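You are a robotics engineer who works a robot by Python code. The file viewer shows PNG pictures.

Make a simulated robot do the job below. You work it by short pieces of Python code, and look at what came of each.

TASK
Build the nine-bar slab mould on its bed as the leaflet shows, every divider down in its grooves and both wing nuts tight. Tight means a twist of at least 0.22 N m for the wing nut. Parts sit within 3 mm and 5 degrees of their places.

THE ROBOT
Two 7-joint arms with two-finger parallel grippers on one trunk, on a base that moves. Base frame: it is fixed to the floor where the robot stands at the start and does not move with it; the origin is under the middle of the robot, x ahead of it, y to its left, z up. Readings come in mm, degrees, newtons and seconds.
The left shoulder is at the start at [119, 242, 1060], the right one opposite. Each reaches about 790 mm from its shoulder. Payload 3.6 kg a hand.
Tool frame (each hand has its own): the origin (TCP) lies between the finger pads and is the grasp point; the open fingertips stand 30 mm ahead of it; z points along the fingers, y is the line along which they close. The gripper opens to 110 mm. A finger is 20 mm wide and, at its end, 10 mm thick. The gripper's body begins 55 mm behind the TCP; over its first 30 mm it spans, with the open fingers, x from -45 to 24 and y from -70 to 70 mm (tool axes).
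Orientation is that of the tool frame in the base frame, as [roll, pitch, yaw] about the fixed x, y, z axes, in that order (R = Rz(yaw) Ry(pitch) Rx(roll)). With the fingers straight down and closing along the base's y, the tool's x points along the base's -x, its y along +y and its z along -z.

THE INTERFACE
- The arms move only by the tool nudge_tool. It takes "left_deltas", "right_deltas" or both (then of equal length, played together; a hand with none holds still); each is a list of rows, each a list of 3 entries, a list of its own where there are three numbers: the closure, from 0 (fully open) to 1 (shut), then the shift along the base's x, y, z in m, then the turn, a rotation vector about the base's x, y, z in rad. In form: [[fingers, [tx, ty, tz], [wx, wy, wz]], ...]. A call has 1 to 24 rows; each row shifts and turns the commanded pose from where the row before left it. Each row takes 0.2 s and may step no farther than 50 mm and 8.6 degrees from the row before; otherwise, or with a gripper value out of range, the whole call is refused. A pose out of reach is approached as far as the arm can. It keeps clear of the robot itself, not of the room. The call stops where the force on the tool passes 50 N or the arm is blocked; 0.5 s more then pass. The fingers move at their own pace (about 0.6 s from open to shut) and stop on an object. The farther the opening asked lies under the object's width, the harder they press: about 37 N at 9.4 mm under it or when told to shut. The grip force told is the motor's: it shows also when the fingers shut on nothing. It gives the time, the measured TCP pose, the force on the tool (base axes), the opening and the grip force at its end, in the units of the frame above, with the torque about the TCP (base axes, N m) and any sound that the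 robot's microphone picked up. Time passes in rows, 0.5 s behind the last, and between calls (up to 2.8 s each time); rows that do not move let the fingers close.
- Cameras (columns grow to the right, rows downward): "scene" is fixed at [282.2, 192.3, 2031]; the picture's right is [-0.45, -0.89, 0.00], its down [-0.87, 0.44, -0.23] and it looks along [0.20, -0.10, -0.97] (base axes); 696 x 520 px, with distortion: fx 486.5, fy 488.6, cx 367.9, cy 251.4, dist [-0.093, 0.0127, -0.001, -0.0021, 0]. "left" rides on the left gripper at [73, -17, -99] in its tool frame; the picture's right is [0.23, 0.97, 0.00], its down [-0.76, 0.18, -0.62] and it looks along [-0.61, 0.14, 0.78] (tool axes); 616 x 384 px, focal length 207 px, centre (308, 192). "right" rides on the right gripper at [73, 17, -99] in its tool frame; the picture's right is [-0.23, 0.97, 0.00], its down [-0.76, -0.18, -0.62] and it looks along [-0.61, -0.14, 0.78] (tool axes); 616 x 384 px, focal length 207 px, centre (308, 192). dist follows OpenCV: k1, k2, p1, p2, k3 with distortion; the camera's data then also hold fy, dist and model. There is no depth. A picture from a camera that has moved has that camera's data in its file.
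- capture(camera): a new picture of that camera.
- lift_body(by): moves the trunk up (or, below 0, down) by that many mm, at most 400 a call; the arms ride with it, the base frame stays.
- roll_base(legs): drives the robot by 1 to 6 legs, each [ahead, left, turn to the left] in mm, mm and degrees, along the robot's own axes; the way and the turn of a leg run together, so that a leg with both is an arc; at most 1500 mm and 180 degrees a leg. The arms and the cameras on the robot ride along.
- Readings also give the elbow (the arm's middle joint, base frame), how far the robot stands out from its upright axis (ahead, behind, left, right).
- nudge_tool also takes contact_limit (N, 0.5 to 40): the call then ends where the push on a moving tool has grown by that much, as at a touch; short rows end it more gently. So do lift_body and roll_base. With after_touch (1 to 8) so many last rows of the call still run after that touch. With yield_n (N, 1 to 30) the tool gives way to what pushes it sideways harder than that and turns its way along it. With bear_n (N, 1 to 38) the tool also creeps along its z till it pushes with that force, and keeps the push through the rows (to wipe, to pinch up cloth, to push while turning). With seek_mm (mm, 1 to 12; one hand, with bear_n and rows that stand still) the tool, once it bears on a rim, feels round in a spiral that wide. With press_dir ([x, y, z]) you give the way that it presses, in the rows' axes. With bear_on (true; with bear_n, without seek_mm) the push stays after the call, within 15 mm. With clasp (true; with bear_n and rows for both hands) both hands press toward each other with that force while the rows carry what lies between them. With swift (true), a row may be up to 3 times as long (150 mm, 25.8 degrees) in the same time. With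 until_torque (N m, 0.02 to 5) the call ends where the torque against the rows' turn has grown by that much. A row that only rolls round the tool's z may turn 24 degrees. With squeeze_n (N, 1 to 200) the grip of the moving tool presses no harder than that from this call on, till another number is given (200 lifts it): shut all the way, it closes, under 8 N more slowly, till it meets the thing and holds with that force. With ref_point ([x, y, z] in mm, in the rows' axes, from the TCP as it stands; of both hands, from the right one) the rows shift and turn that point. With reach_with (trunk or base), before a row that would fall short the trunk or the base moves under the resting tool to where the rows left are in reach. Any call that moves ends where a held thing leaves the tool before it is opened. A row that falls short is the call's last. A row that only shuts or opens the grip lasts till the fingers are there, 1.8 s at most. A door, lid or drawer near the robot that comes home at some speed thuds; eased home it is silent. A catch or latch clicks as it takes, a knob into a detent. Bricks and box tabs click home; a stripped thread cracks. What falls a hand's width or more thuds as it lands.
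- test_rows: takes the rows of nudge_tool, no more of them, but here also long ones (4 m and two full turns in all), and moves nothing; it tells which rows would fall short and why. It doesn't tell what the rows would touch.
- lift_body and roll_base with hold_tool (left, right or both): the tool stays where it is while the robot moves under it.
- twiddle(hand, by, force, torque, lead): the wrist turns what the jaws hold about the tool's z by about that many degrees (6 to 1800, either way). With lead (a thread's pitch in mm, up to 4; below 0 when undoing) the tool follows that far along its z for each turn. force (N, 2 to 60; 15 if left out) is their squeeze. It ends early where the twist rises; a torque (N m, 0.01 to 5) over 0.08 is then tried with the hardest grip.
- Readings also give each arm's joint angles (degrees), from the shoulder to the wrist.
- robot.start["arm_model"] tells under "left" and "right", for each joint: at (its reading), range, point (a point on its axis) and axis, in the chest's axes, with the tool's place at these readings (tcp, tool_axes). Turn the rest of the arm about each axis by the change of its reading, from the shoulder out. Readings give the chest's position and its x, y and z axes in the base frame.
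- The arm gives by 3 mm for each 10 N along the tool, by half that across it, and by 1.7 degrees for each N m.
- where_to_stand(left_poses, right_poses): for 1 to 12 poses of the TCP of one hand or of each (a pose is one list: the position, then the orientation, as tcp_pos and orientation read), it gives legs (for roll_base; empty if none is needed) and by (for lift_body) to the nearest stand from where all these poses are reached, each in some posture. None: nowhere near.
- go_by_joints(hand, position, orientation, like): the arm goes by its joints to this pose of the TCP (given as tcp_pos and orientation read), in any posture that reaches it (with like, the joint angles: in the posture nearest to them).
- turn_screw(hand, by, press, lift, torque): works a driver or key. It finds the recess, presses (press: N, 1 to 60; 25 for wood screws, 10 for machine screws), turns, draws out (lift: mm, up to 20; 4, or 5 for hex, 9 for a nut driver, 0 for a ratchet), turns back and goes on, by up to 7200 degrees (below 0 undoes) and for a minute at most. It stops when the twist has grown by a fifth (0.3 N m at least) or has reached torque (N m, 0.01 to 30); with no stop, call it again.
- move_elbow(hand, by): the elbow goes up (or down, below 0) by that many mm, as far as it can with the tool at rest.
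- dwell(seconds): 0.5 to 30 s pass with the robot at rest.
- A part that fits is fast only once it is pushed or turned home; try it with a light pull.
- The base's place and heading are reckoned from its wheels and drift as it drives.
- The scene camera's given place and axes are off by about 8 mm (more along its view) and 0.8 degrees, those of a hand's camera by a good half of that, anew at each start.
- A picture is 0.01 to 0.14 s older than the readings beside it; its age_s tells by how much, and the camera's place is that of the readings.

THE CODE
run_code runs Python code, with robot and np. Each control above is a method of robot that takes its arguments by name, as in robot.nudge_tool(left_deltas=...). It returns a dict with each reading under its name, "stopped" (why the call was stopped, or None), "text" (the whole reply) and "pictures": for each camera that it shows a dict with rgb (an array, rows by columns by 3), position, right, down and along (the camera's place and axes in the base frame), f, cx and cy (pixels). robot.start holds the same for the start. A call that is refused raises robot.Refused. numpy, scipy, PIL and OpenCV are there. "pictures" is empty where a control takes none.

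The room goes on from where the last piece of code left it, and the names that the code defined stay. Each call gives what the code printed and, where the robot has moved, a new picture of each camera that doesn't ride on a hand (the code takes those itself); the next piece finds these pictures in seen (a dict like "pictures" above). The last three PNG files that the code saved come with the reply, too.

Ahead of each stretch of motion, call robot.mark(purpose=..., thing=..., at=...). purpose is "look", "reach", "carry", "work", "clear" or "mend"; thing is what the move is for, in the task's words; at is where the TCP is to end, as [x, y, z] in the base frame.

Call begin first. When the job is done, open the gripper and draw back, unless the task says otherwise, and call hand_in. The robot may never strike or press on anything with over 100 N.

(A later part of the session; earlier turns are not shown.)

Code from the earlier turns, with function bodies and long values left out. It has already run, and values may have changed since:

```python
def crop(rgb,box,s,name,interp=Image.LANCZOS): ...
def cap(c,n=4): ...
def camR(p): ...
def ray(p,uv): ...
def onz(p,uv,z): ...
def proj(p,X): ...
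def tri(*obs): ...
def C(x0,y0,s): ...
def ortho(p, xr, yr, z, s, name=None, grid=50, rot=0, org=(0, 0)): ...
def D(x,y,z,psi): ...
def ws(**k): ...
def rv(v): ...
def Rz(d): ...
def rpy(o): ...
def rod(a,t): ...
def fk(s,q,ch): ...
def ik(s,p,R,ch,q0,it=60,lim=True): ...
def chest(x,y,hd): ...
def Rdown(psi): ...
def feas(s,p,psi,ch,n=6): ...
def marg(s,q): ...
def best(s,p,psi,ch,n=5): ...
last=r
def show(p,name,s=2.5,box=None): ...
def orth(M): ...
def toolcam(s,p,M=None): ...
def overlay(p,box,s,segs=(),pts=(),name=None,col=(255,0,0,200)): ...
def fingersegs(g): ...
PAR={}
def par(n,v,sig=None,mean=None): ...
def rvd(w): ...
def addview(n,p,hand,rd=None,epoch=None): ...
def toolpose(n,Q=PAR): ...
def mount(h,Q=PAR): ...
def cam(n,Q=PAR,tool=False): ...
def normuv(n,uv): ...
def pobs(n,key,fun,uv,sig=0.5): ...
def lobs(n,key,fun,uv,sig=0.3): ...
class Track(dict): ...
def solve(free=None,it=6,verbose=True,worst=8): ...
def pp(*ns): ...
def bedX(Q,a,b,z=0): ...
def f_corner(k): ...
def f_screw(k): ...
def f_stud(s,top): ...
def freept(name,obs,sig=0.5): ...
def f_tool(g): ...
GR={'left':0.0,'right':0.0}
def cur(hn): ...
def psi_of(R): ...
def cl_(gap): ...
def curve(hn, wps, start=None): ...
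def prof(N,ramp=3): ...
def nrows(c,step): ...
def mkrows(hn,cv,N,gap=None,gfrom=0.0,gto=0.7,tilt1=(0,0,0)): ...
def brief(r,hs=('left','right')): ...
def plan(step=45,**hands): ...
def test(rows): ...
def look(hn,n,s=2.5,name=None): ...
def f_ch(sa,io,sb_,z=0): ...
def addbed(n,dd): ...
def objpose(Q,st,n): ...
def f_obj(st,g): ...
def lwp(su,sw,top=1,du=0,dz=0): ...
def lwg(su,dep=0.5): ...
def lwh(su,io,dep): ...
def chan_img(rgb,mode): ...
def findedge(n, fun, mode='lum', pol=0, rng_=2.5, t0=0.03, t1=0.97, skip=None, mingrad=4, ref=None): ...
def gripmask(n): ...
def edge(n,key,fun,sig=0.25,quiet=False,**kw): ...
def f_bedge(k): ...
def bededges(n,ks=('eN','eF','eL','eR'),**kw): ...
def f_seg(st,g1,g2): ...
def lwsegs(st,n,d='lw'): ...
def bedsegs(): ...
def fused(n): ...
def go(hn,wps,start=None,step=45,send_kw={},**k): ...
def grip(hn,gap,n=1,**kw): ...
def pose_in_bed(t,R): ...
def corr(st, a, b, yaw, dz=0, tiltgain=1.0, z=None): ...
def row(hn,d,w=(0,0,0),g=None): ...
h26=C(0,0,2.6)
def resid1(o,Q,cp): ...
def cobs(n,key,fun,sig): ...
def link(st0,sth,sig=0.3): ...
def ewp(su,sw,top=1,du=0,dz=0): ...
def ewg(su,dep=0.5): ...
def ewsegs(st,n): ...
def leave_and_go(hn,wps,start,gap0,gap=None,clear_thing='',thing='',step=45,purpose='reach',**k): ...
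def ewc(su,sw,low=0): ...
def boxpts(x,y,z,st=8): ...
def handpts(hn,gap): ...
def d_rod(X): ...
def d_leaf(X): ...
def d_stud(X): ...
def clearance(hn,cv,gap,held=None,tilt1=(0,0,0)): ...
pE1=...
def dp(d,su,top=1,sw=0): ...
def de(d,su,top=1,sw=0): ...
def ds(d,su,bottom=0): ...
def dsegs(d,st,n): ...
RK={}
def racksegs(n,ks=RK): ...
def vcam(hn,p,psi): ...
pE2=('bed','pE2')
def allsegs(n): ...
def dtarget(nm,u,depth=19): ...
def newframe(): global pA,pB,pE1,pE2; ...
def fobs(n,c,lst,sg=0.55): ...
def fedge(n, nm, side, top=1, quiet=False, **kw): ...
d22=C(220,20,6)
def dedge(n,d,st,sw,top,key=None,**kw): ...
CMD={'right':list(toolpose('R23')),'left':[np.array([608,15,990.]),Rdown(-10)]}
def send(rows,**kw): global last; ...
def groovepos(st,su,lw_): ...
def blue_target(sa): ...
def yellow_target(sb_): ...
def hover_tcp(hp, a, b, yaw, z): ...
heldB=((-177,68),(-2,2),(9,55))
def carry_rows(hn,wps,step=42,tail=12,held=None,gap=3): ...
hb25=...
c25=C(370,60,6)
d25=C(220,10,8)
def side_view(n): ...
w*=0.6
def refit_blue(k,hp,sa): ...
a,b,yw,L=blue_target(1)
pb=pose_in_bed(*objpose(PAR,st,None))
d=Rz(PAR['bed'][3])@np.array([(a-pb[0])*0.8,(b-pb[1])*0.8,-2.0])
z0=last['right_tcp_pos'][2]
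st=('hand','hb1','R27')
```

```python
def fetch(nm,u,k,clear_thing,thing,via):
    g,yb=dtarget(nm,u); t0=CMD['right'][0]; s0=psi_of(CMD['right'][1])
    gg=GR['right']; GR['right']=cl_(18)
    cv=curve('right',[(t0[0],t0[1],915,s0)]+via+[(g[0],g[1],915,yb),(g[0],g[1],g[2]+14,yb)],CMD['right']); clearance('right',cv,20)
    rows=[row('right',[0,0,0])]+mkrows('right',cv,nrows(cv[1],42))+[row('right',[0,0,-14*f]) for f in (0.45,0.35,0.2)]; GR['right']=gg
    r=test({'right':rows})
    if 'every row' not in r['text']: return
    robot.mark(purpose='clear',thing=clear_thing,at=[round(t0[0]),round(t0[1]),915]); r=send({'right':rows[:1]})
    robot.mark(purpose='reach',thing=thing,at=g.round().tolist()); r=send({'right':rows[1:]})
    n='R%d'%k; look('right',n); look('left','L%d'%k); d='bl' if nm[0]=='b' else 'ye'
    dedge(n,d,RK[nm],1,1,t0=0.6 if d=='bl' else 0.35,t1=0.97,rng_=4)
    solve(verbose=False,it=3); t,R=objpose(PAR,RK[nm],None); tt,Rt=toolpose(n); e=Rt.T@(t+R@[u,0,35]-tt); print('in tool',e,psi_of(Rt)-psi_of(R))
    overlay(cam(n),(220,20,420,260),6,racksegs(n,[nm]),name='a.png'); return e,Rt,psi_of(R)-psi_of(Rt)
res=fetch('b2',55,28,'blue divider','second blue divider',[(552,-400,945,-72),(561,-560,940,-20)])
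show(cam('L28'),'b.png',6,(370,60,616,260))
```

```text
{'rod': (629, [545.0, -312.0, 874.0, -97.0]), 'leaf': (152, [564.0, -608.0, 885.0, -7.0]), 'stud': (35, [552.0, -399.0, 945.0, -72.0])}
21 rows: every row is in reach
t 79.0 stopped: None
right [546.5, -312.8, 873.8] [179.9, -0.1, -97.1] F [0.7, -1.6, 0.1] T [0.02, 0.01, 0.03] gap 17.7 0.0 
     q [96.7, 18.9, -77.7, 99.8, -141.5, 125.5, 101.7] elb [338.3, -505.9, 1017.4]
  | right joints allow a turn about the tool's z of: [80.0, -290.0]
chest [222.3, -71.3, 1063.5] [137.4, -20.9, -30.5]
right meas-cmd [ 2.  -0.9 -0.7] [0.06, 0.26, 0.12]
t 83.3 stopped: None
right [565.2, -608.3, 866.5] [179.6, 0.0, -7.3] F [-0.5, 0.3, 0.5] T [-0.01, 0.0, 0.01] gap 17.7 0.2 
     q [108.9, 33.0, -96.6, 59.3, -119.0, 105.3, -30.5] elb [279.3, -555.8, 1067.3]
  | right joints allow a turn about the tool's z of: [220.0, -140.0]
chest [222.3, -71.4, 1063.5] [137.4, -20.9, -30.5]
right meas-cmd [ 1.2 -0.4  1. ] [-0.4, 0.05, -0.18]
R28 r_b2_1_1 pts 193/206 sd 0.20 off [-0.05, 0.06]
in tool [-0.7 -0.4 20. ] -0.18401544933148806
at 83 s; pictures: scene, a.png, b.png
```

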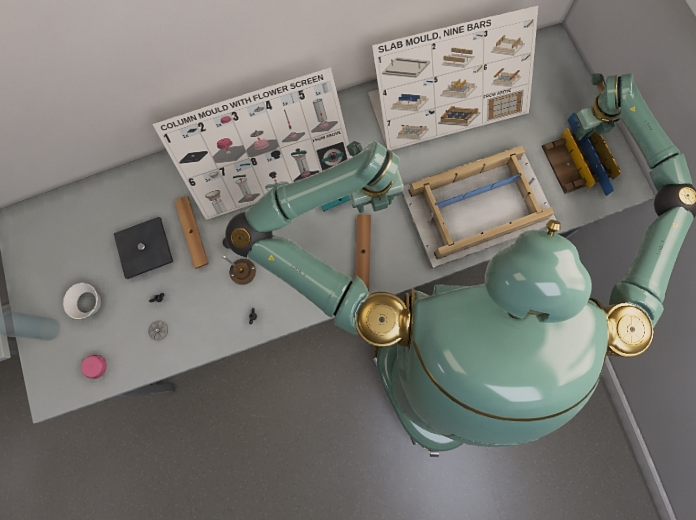

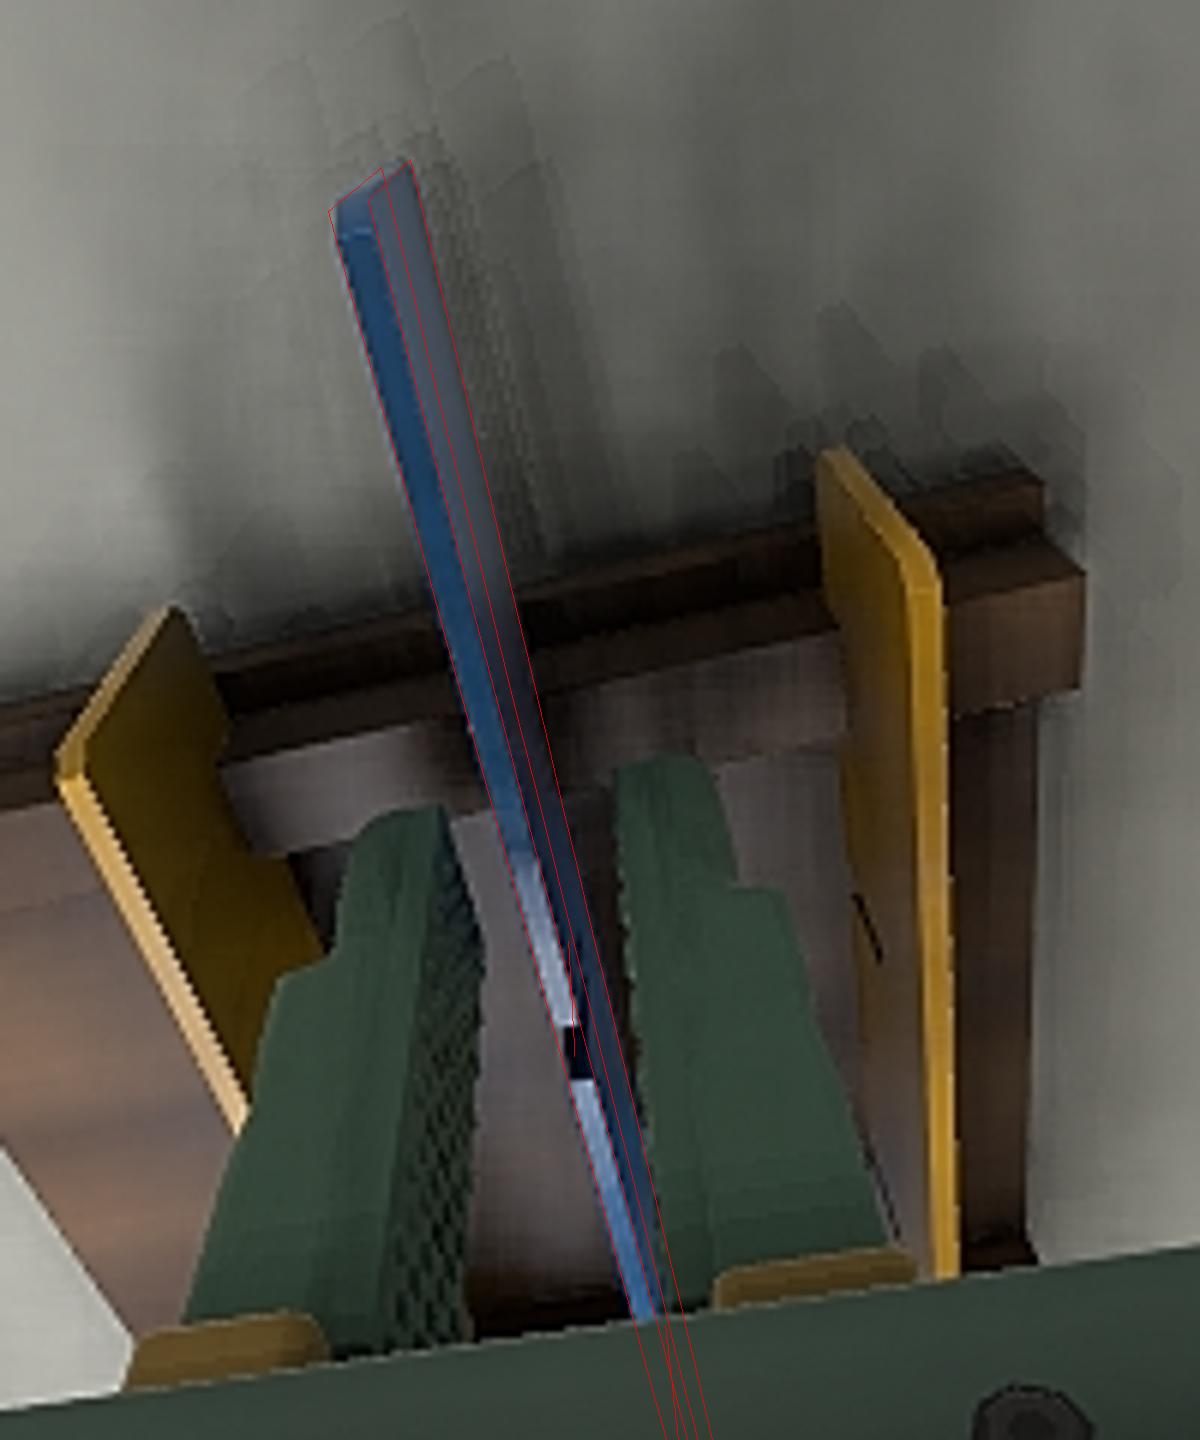

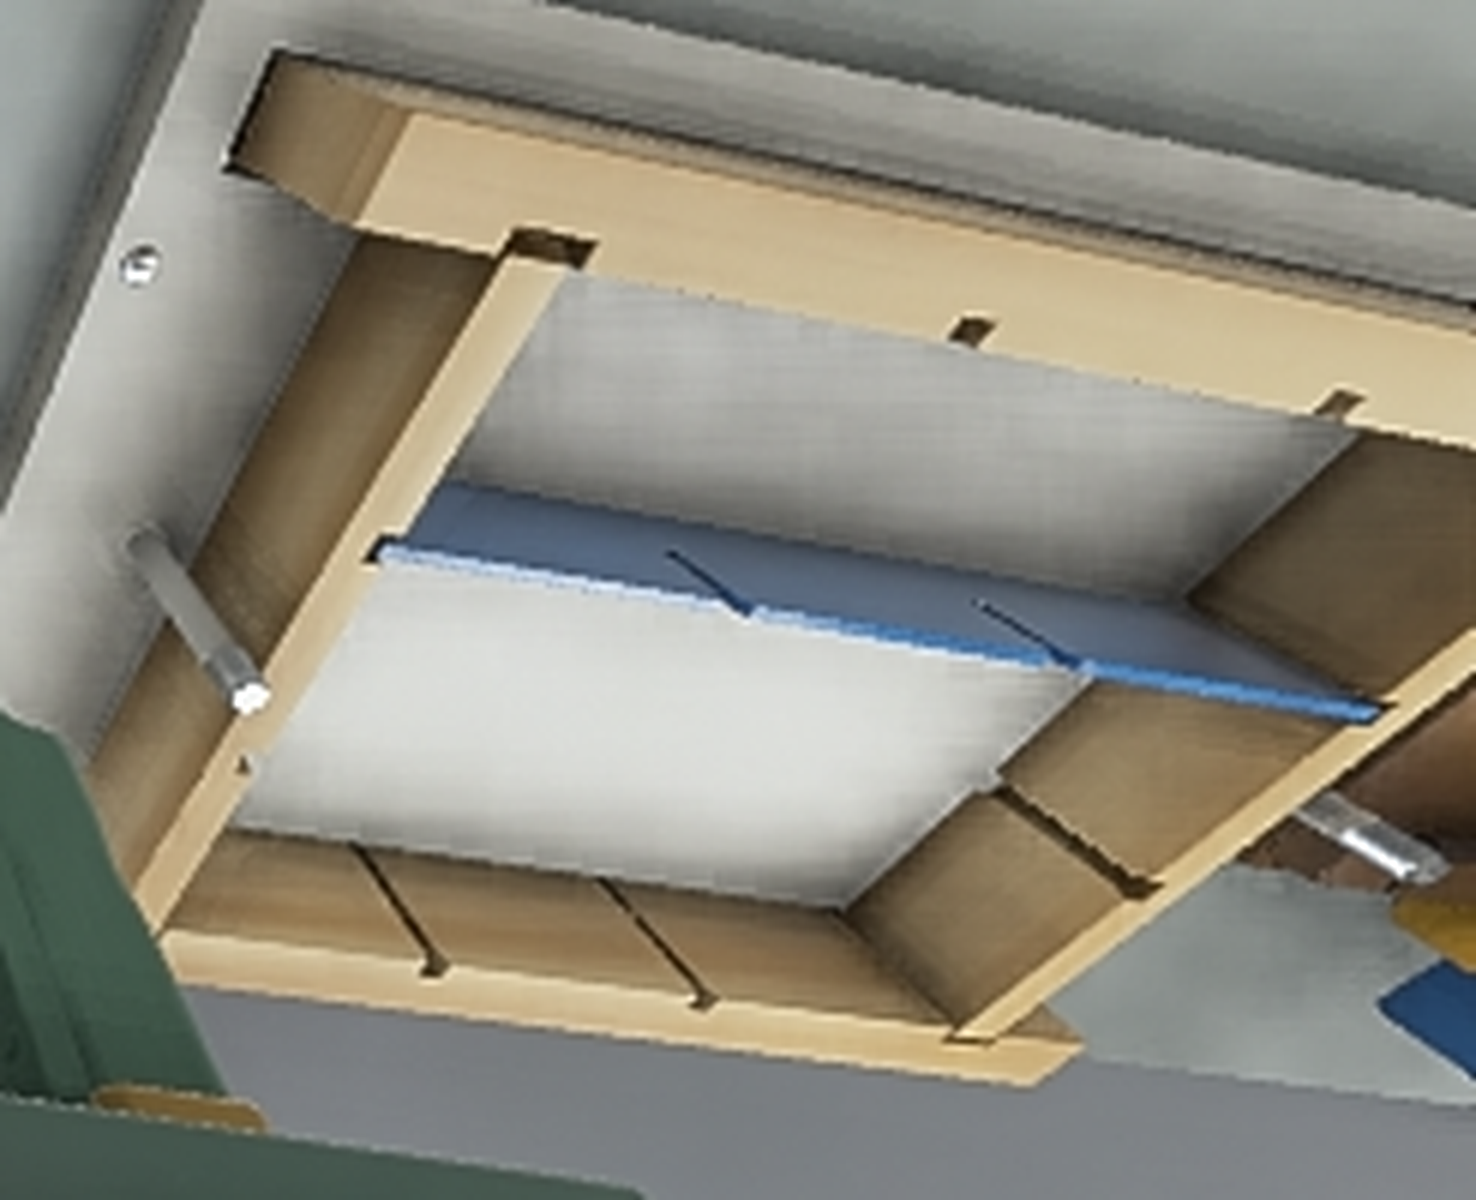

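```python
def dtopc(d,su): return lambda Q:(su*(Q[d][0]-Q['dch'][0]),0,Q[d][2])
def dlowc(d,su): return lambda Q:(su*Q[d][0],0,Q[d][2]-Q['dch'][0])
pobs('R28','b2e',f_obj(RK['b2'],dtopc('bl',1)),d22(357,234),0.6); pobs('R28','b2s',f_obj(RK['b2'],ds('bl',1)),d22(577,1052),0.5)
pobs('R28','y1e',f_obj(RK['y1'],dtopc('ye',1)),d22(70,779),0.7); pobs('R28','y2e',f_obj(RK['y2'],dtopc('ye',1)),d22(925,590),0.7)
dedge('R28','ye',RK['y1'],1,1,t0=0.6,t1=0.95); dedge('R28','ye',RK['y2'],-1,1,t0=0.5,t1=0.95); dedge('R28','ye',RK['y2'],1,0,t0=0.55,t1=0.95,sig=0.4)
r=grip('right',0); look('right','R29')
par('hb2',[-55.7,0,55,0,0,0],[2,0.25,2,0.3,0.3,0.6]); hb29=('hand','hb2','R29')
cobs('R29','linkz',lambda Q,n:(lambda d:[d[2],d[0]/2])(objpose(Q,hb29,n)[0]-objpose(Q,RK['b2'],n)[0]),0.4)
dedge('R29','bl',hb29,1,1,t0=0.8,t1=0.97)
solve(worst=2,it=3); pp('hb2')
a,b,yw,L=blue_target(-1); tg,psi=hover_tcp(PAR['hb2'],a,b,yw,52); tg=tg+[-2.0,1.3,0]; print(tg,psi)
t=CMD['right'][0]
rows=carry_rows('right',[(t[0],t[1],t[2]+30,-7.2),(558,-590,942,-15),(530,-460,968,-55),(498,-335,958,-92),(*tg,psi)],held=heldB)
r=test(rows)
if 'every row' in r['text'] and last['right_finger_gap']>1:
    robot.mark(purpose='carry',thing='second blue divider',at=tg.round().tolist())
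    r=send(rows); look('right','R30'); look('left','L30'); hb30=('hand','hb2','R30')
    overlay(cam('R30'),(0,0,616,300),2.6,dsegs('bl',hb30,'R30')+allsegs('R30'),name='a.png'); overlay(cam('L30'),(370,60,616,260),6,dsegs('bl',hb30,'L30')+allsegs('L30'),name='b.png'); show(cam('R30'),'c.png',8,(220,10,380,190))
    print(pose_in_bed(*objpose(PAR,hb30,None)).round(2).tolist(),toolpose('R30')[0]-CMD['right'][0])
```

```text
R28 r_y1_1_1 pts 74/107 sd 0.20 off [-0.5, -0.56]
R28 r_y2_-1_1 pts 137/137 sd 0.24 off [-0.09, -0.16]
R28 r_y2_1_0 pts 71/110 sd 0.28 off [0.29, 0.2]
t 83.9 stopped: None
right [564.9, -608.1, 866.7] [179.6, 0.0, -7.3] F [-0.3, 0.1, 0.4] T [-0.01, -0.02, 0.02] gap 1.8 36.9 
     q [109.0, 33.0, -96.6, 59.4, -119.0, 105.3, -30.4] elb [278.2, -553.9, 1069.2]
  | right joints allow a turn about the tool's z of: [220.0, -140.0]
chest [222.3, -71.4, 1063.5] [137.4, -20.9, -30.5]
right meas-cmd [ 0.9 -0.2  1.2] [-0.4, 0.05, -0.18]
R29 hb2_1_1 pts 116/118 sd 0.20 off [-0.1, 0.01]
n 1163 rms z 0.57
   ('L1', 'tip2') [-0.88, -1.97]
   ('L22', 'cFL') [1.02, 0.28]
hb2 [-55.43, -0.03, 55.24, -0.01, -0.03, -0.0] +- [0.86, 0.22, 0.99, 0.17, 0.27, 0.58]
[ 490.  -306.9  926.3] -97.20736014012162
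{'rod': (520, [491.0, -311.0, 941.0, -97.0]), 'leaf': (122, [564.0, -608.0, 866.0, -7.0]), 'stud': (19, [500.0, -344.0, 959.0, -90.0])}
19 rows: every row is in reach
t 88.2 stopped: None
right [491.5, -309.7, 926.9] [179.8, 0.1, -97.3] F [-0.3, -0.2, -0.6] T [-0.02, 0.0, -0.01] gap 1.8 37.4 
     q [102.2, 24.5, -74.8, 112.8, -135.4, 130.9, 107.3] elb [318.8, -525.7, 1047.2]
  | right joints allow a turn about the tool's z of: [80.0, -290.0]
chest [222.3, -71.3, 1063.5] [137.4, -20.9, -30.5]
right meas-cmd [ 1.5 -2.8  0.6] [0.12, 0.19, -0.09]
[-29.31, -1.84, 52.92, -90.19, 0.04, 0.21] [ 0.8 -2.3  0.9]
at 88 s; pictures: scene, a.png, b.png, c.png
```

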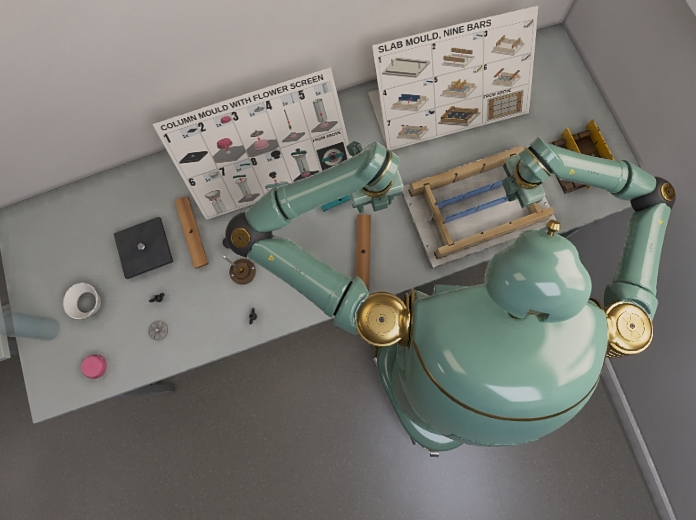

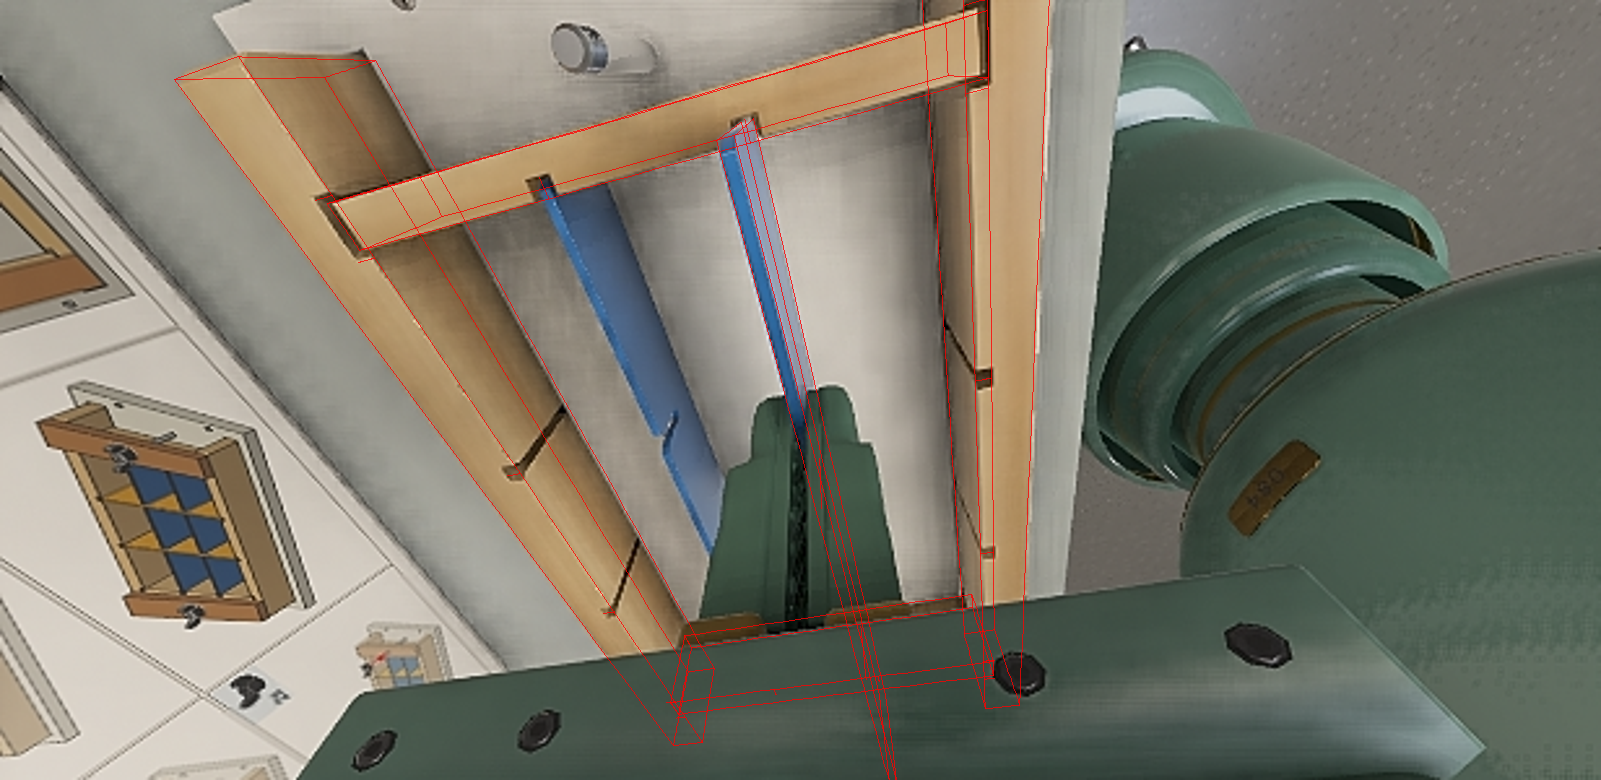

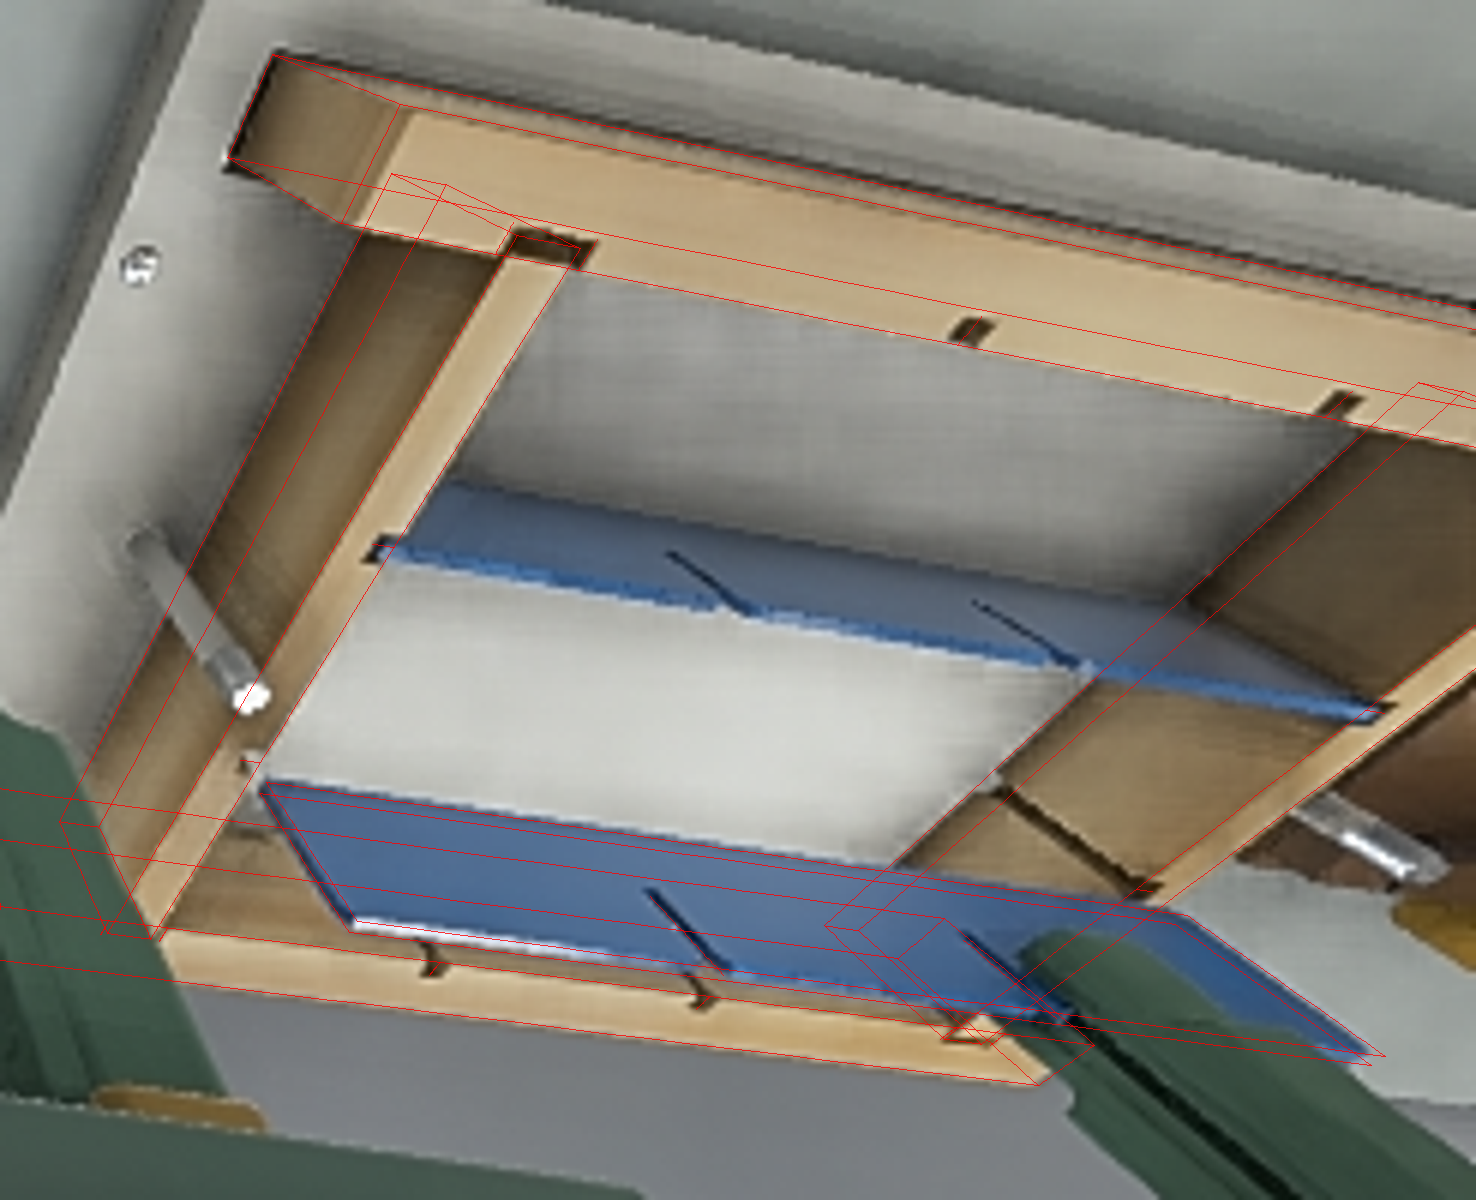

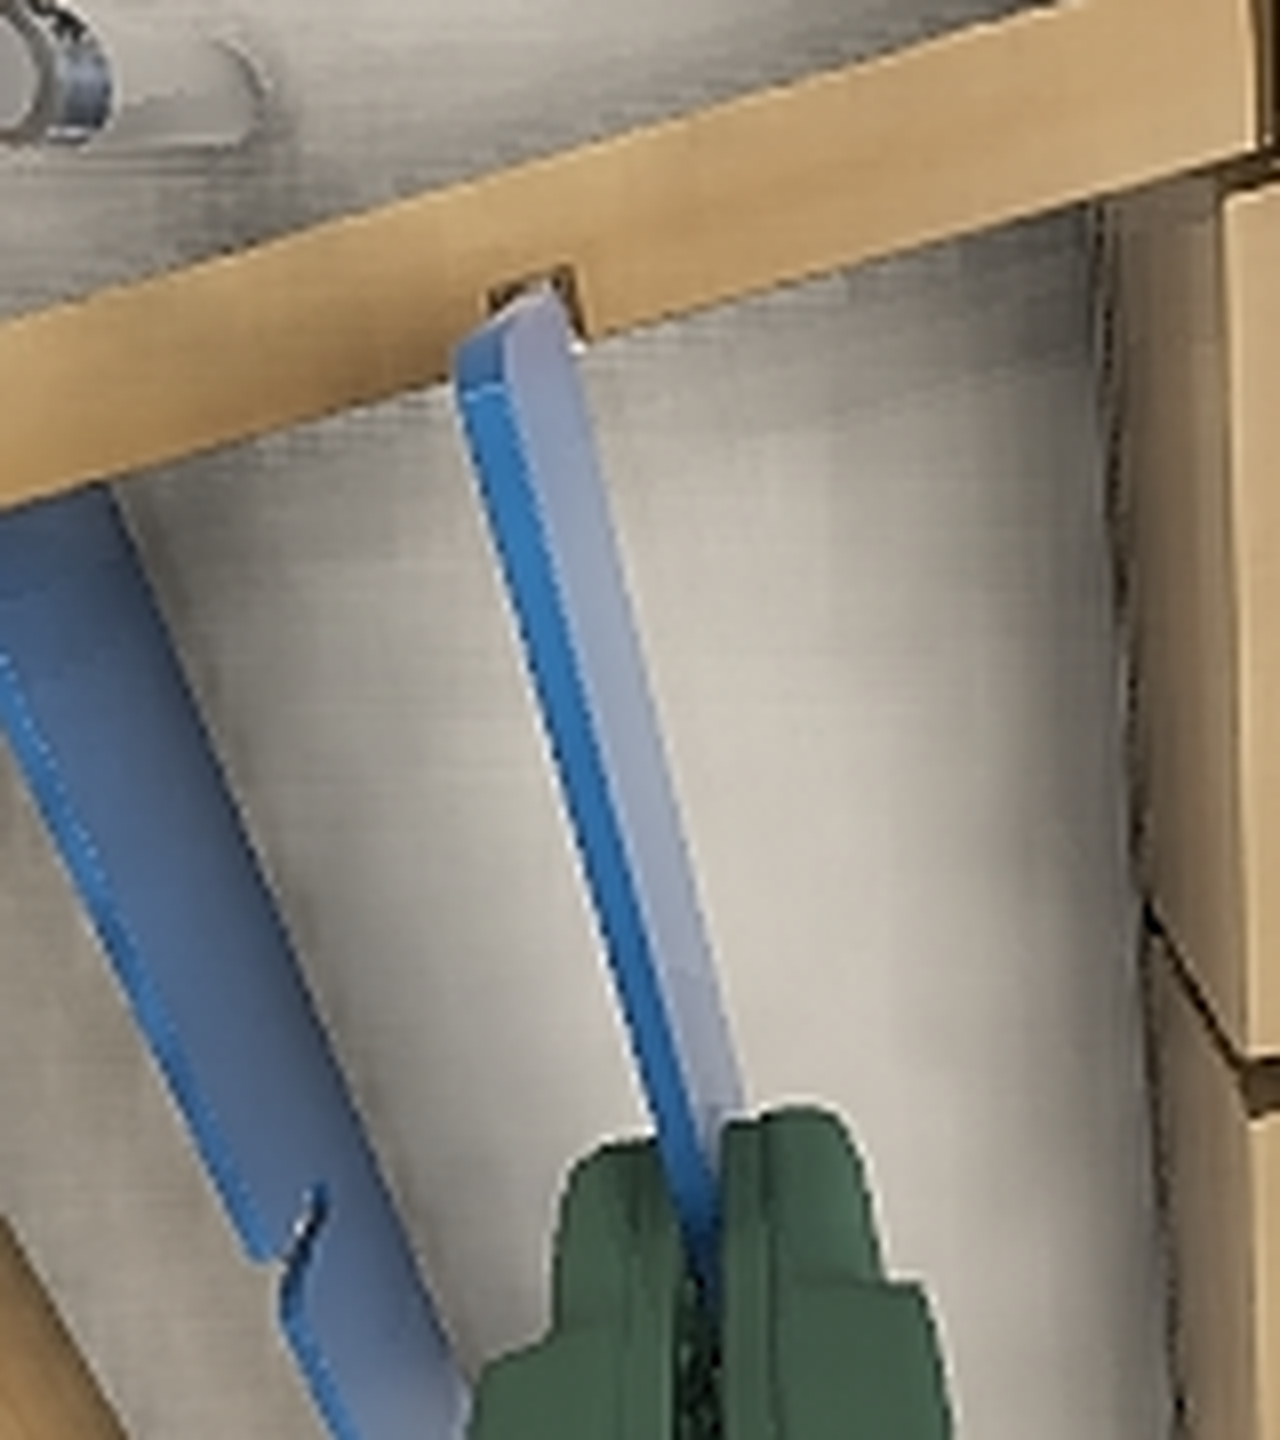

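```python
import inspect
n='R30'; st=hb30
fedge(n,'E2',-1,t0=0.08,t1=0.92,quiet=True); fedge(n,'A',1,t0=0.1,t1=0.7,quiet=True); fedge(n,'B',1,t0=0.5,t1=0.95,quiet=True); fedge(n,'E2',1,t0=0.08,t1=0.6,quiet=True)
dedge(n,'bl',st,1,1,t0=0.8,t1=0.97,quiet=True)
m='L30'; bededges(m,('eF','eL'),quiet=True); fedge(m,'B',-1,t0=0.17,t1=0.75,quiet=True); fedge(m,'A',1,t0=0.05,t1=0.8,quiet=True); dedge(m,'bl',st,1,0,t0=0.03,t1=0.45)
pobs('R30','b2e',f_obj(hb30,dtopc('bl',1)),d25(483,392),0.6); pobs('R30','E2g1',f_obj(pE2,ewg(1)),d25(537,316))
solve(verbose=False,it=4)
print(pose_in_bed(*objpose(PAR,st,None)).round(2).tolist(),np.round(blue_target(-1),2).tolist(), PAR['hb2'])
overlay(cam('R30'),(220,10,420,160),6,allsegs('R30')+dsegs('bl',st,'R30'),name='a.png')
overlay(cam('L30'),(370,60,570,260),6,allsegs('L30')+dsegs('bl',st,'L30'),name='b.png')
```

```text
L30 hb2_1_0 pts 98/98 sd 0.21 off [-0.67, -0.68]
[-28.96, -1.48, 51.99, -90.25, -0.09, 0.16] [-28.2, -0.84, -90.04, 244.3] [-55.5  -0.1  55.7  -0.    0.    0.1]
at 88 s; pictures: a.png, b.png
```

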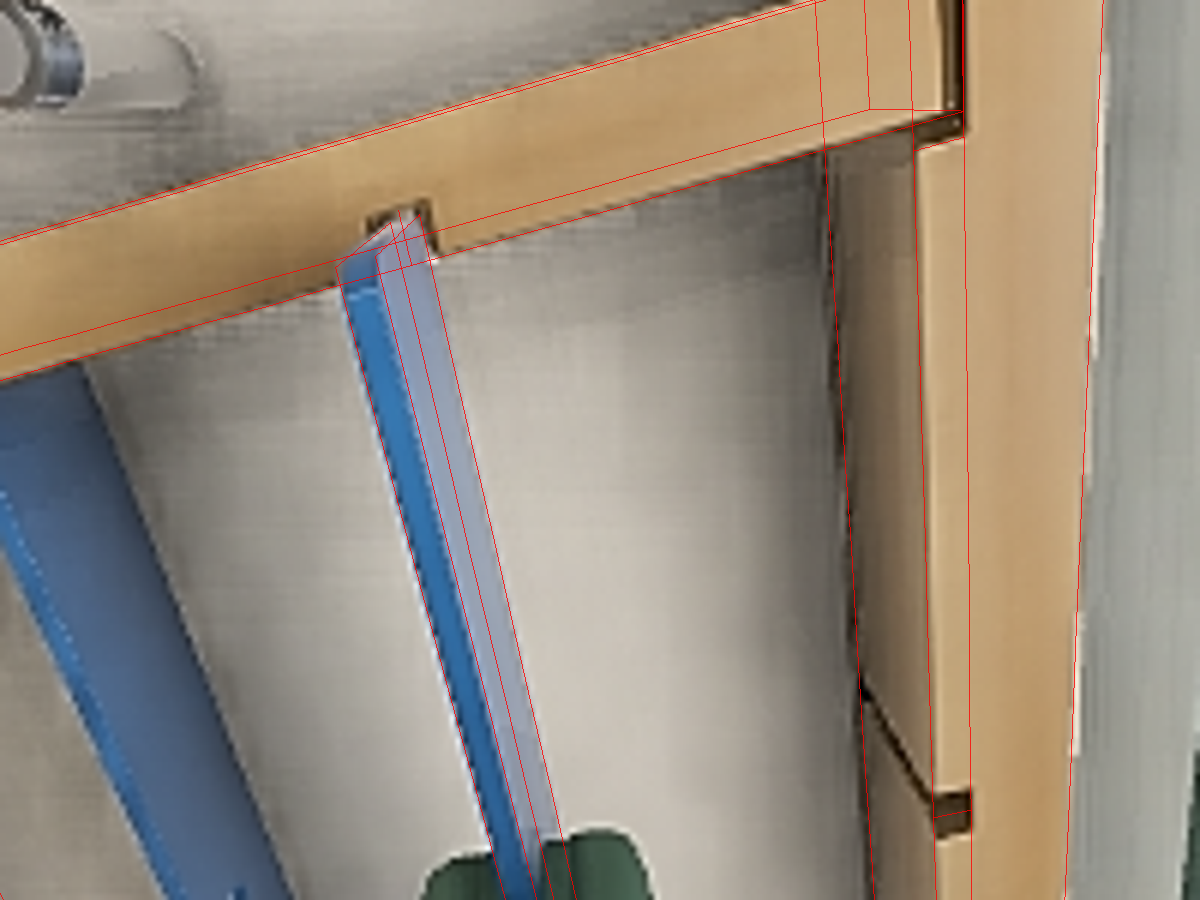

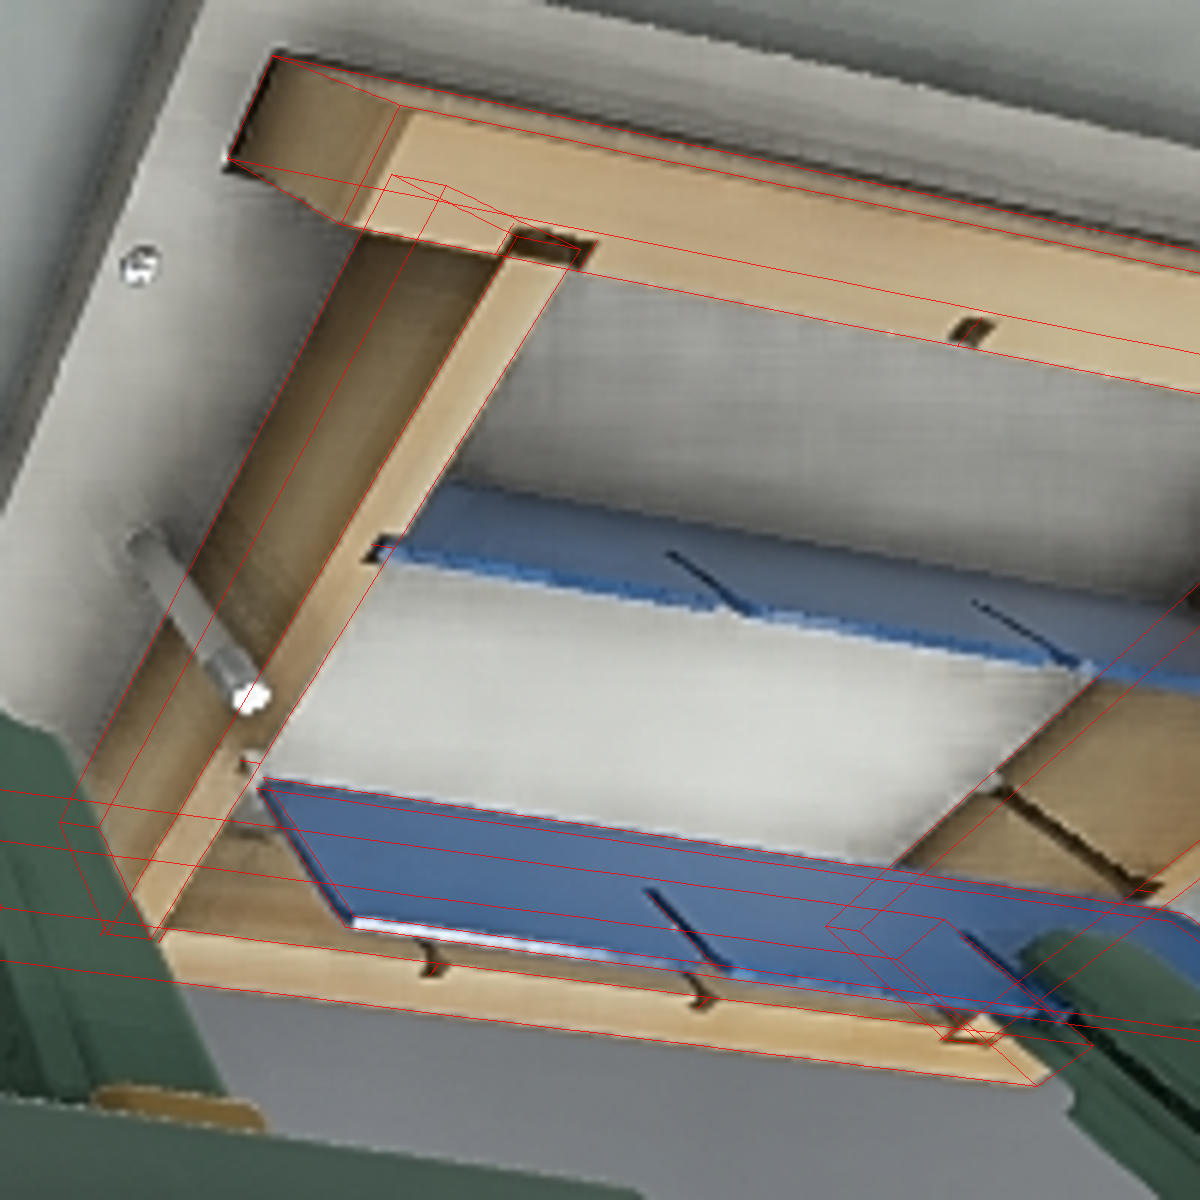

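```python
tg=blue_target(-1)
d,w=corr(hb30,tg[0],tg[1],tg[2],dz=-3.5,tiltgain=0.5); d[:2]*=0.8; w=w*0.8; print(d,np.degrees(w))
robot.mark(purpose='carry',thing='blue long divider',at=[round(float(x)) for x in (CMD['right'][0]+d+[0,0,-48])])
r=send({'right':[row('right',d*0.6,w*0.6),row('right',d*0.4,w*0.4)]},contact_limit=8)
hb31=refit_blue(31,'hb2',-1)
overlay(cam('R31'),(220,10,420,160),6,allsegs('R31')+dsegs('bl',hb31,'R31'),name='a.png')
overlay(cam('L31'),(370,60,570,260),6,allsegs('L31')+dsegs('bl',hb31,'L31'),name='b.png')
```

```text
[ 0.8  0.4 -3.5] [ 0.  -0.1  0.2]
t 88.9 stopped: None
right [490.9, -309.1, 923.0] [179.7, 0.0, -96.9] F [0.3, -0.3, -0.1] T [-0.02, 0.03, -0.01] gap 1.8 37.5 
     q [101.8, 24.4, -75.1, 112.8, -135.6, 130.4, 107.1] elb [319.1, -525.4, 1043.3]
  | right joints allow a turn about the tool's z of: [80.0, -290.0]
chest [222.3, -71.4, 1063.5] [137.4, -20.9, -30.5]
right meas-cmd [ 0.2 -2.6  0.3] [0.01, 0.36, 0.14]
L31 hb2_1_0 pts 97/97 sd 0.22 off [-0.65, -0.74]
[-29.27, -1.1, 47.8, -89.79, -0.13, 0.21] [-28.23, -0.86, -90.05, 244.32] [ 0.5 -2.1  0.2]
at 89 s; pictures: scene, a.png, b.png
```

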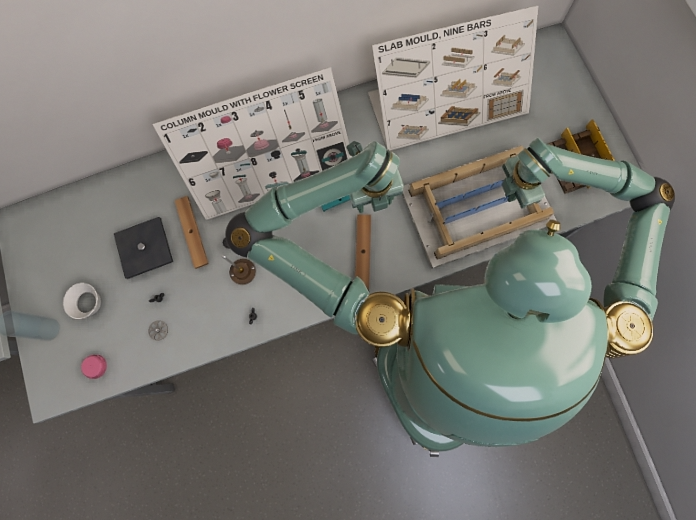

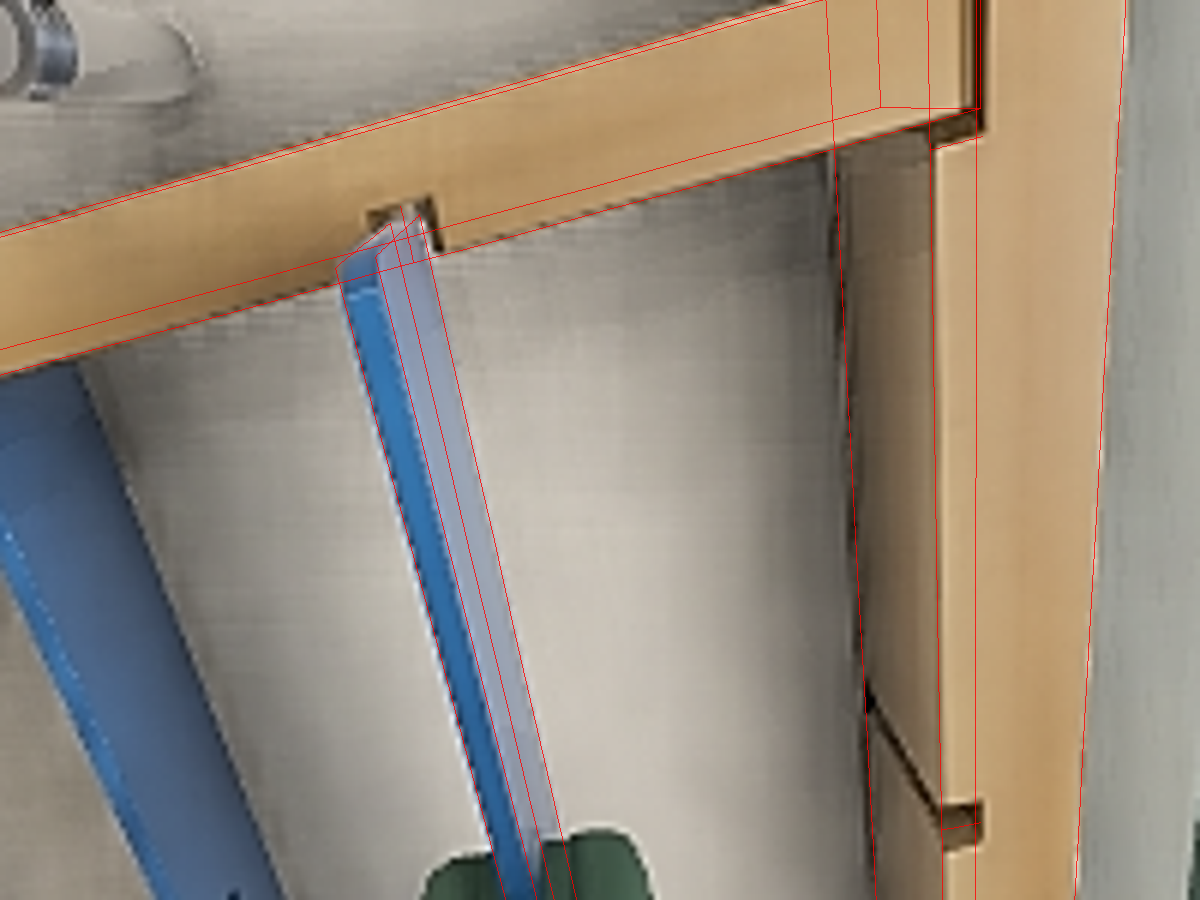

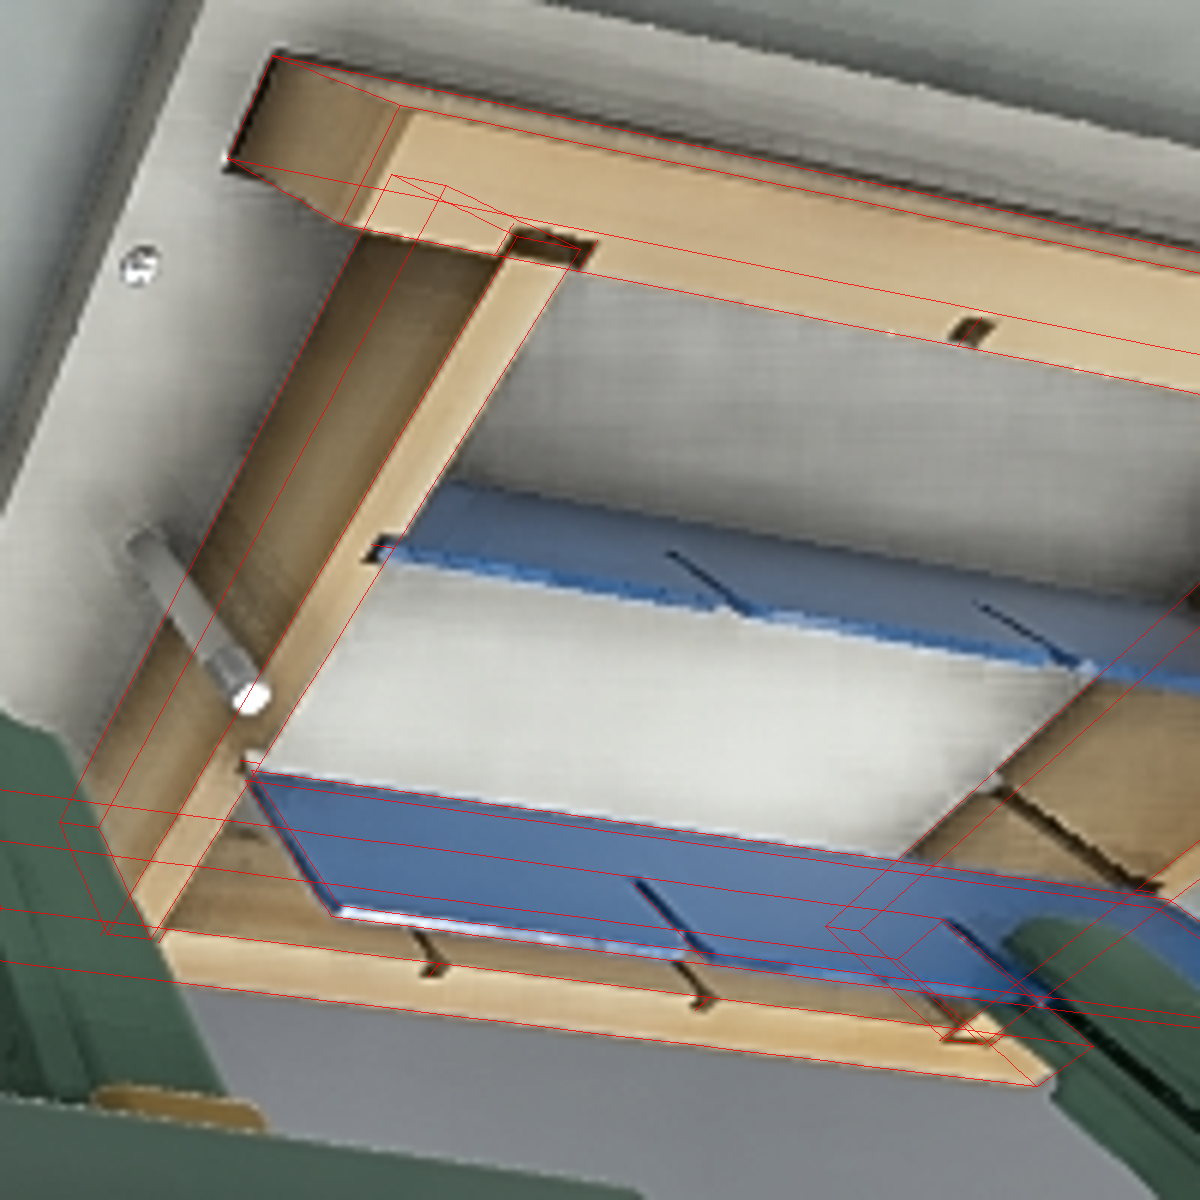

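```python
tg=blue_target(-1)
d,w=corr(hb31,tg[0],tg[1],tg[2],dz=-1,tiltgain=0.5); d[:2]*=0.9; w=w*0.7; print(d,np.degrees(w))
rows=[row('right',d,w)]+[row('right',[0,0,-2.5])]*3+[row('right',[0,0,-5])]*6+[row('right',[0,0,-3])]*4
r=send({'right':rows},contact_limit=8)
hb32=refit_blue(32,'hb2',-1)
overlay(cam('R32'),(220,10,420,160),6,allsegs('R32')+dsegs('bl',hb32,'R32'),name='a.png')
overlay(cam('L32'),(370,60,570,260),6,allsegs('L32')+dsegs('bl',hb32,'L32'),name='b.png')
```

```text
[ 0.6  0.1 -1.1] [ 0.  -0.1 -0.2]
t 92.5 stopped: stopped in row 14 (right hand): the force on the tool changed by as much as was asked; the commanded pose now lies on the row's line, as far along as the tool got
right [491.3, -307.2, 877.6] [-180.0, 0.1, -97.1] F [1.2, -1.1, -0.2] T [0.01, -0.09, -0.01] gap 1.8 37.3 
     q [95.1, 24.7, -76.7, 113.8, -141.0, 127.3, 108.5] elb [312.4, -524.8, 1010.3]
  | right joints allow a turn about the tool's z of: [80.0, -300.0]
  | stopped in row 14 (right hand): the force on the tool changed by as much as was asked; the commanded pose now lies on the row's line, as far along as the tool got
chest [222.2, -71.3, 1063.8] [137.4, -20.9, -30.5]
right meas-cmd [-0.  -0.8  0. ] [0.04, 0.13, 0.12]
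L32 hb2_1_0 pts 60/87 sd 0.20 off [-0.34, -0.35]
[-28.82, 0.14, 1.06, -89.96, -0.09, -0.05] [-28.24, -0.81, -90.05, 244.28] [ 0.1 -0.9 -1.3]
at 93 s; pictures: scene, a.png, b.png
```

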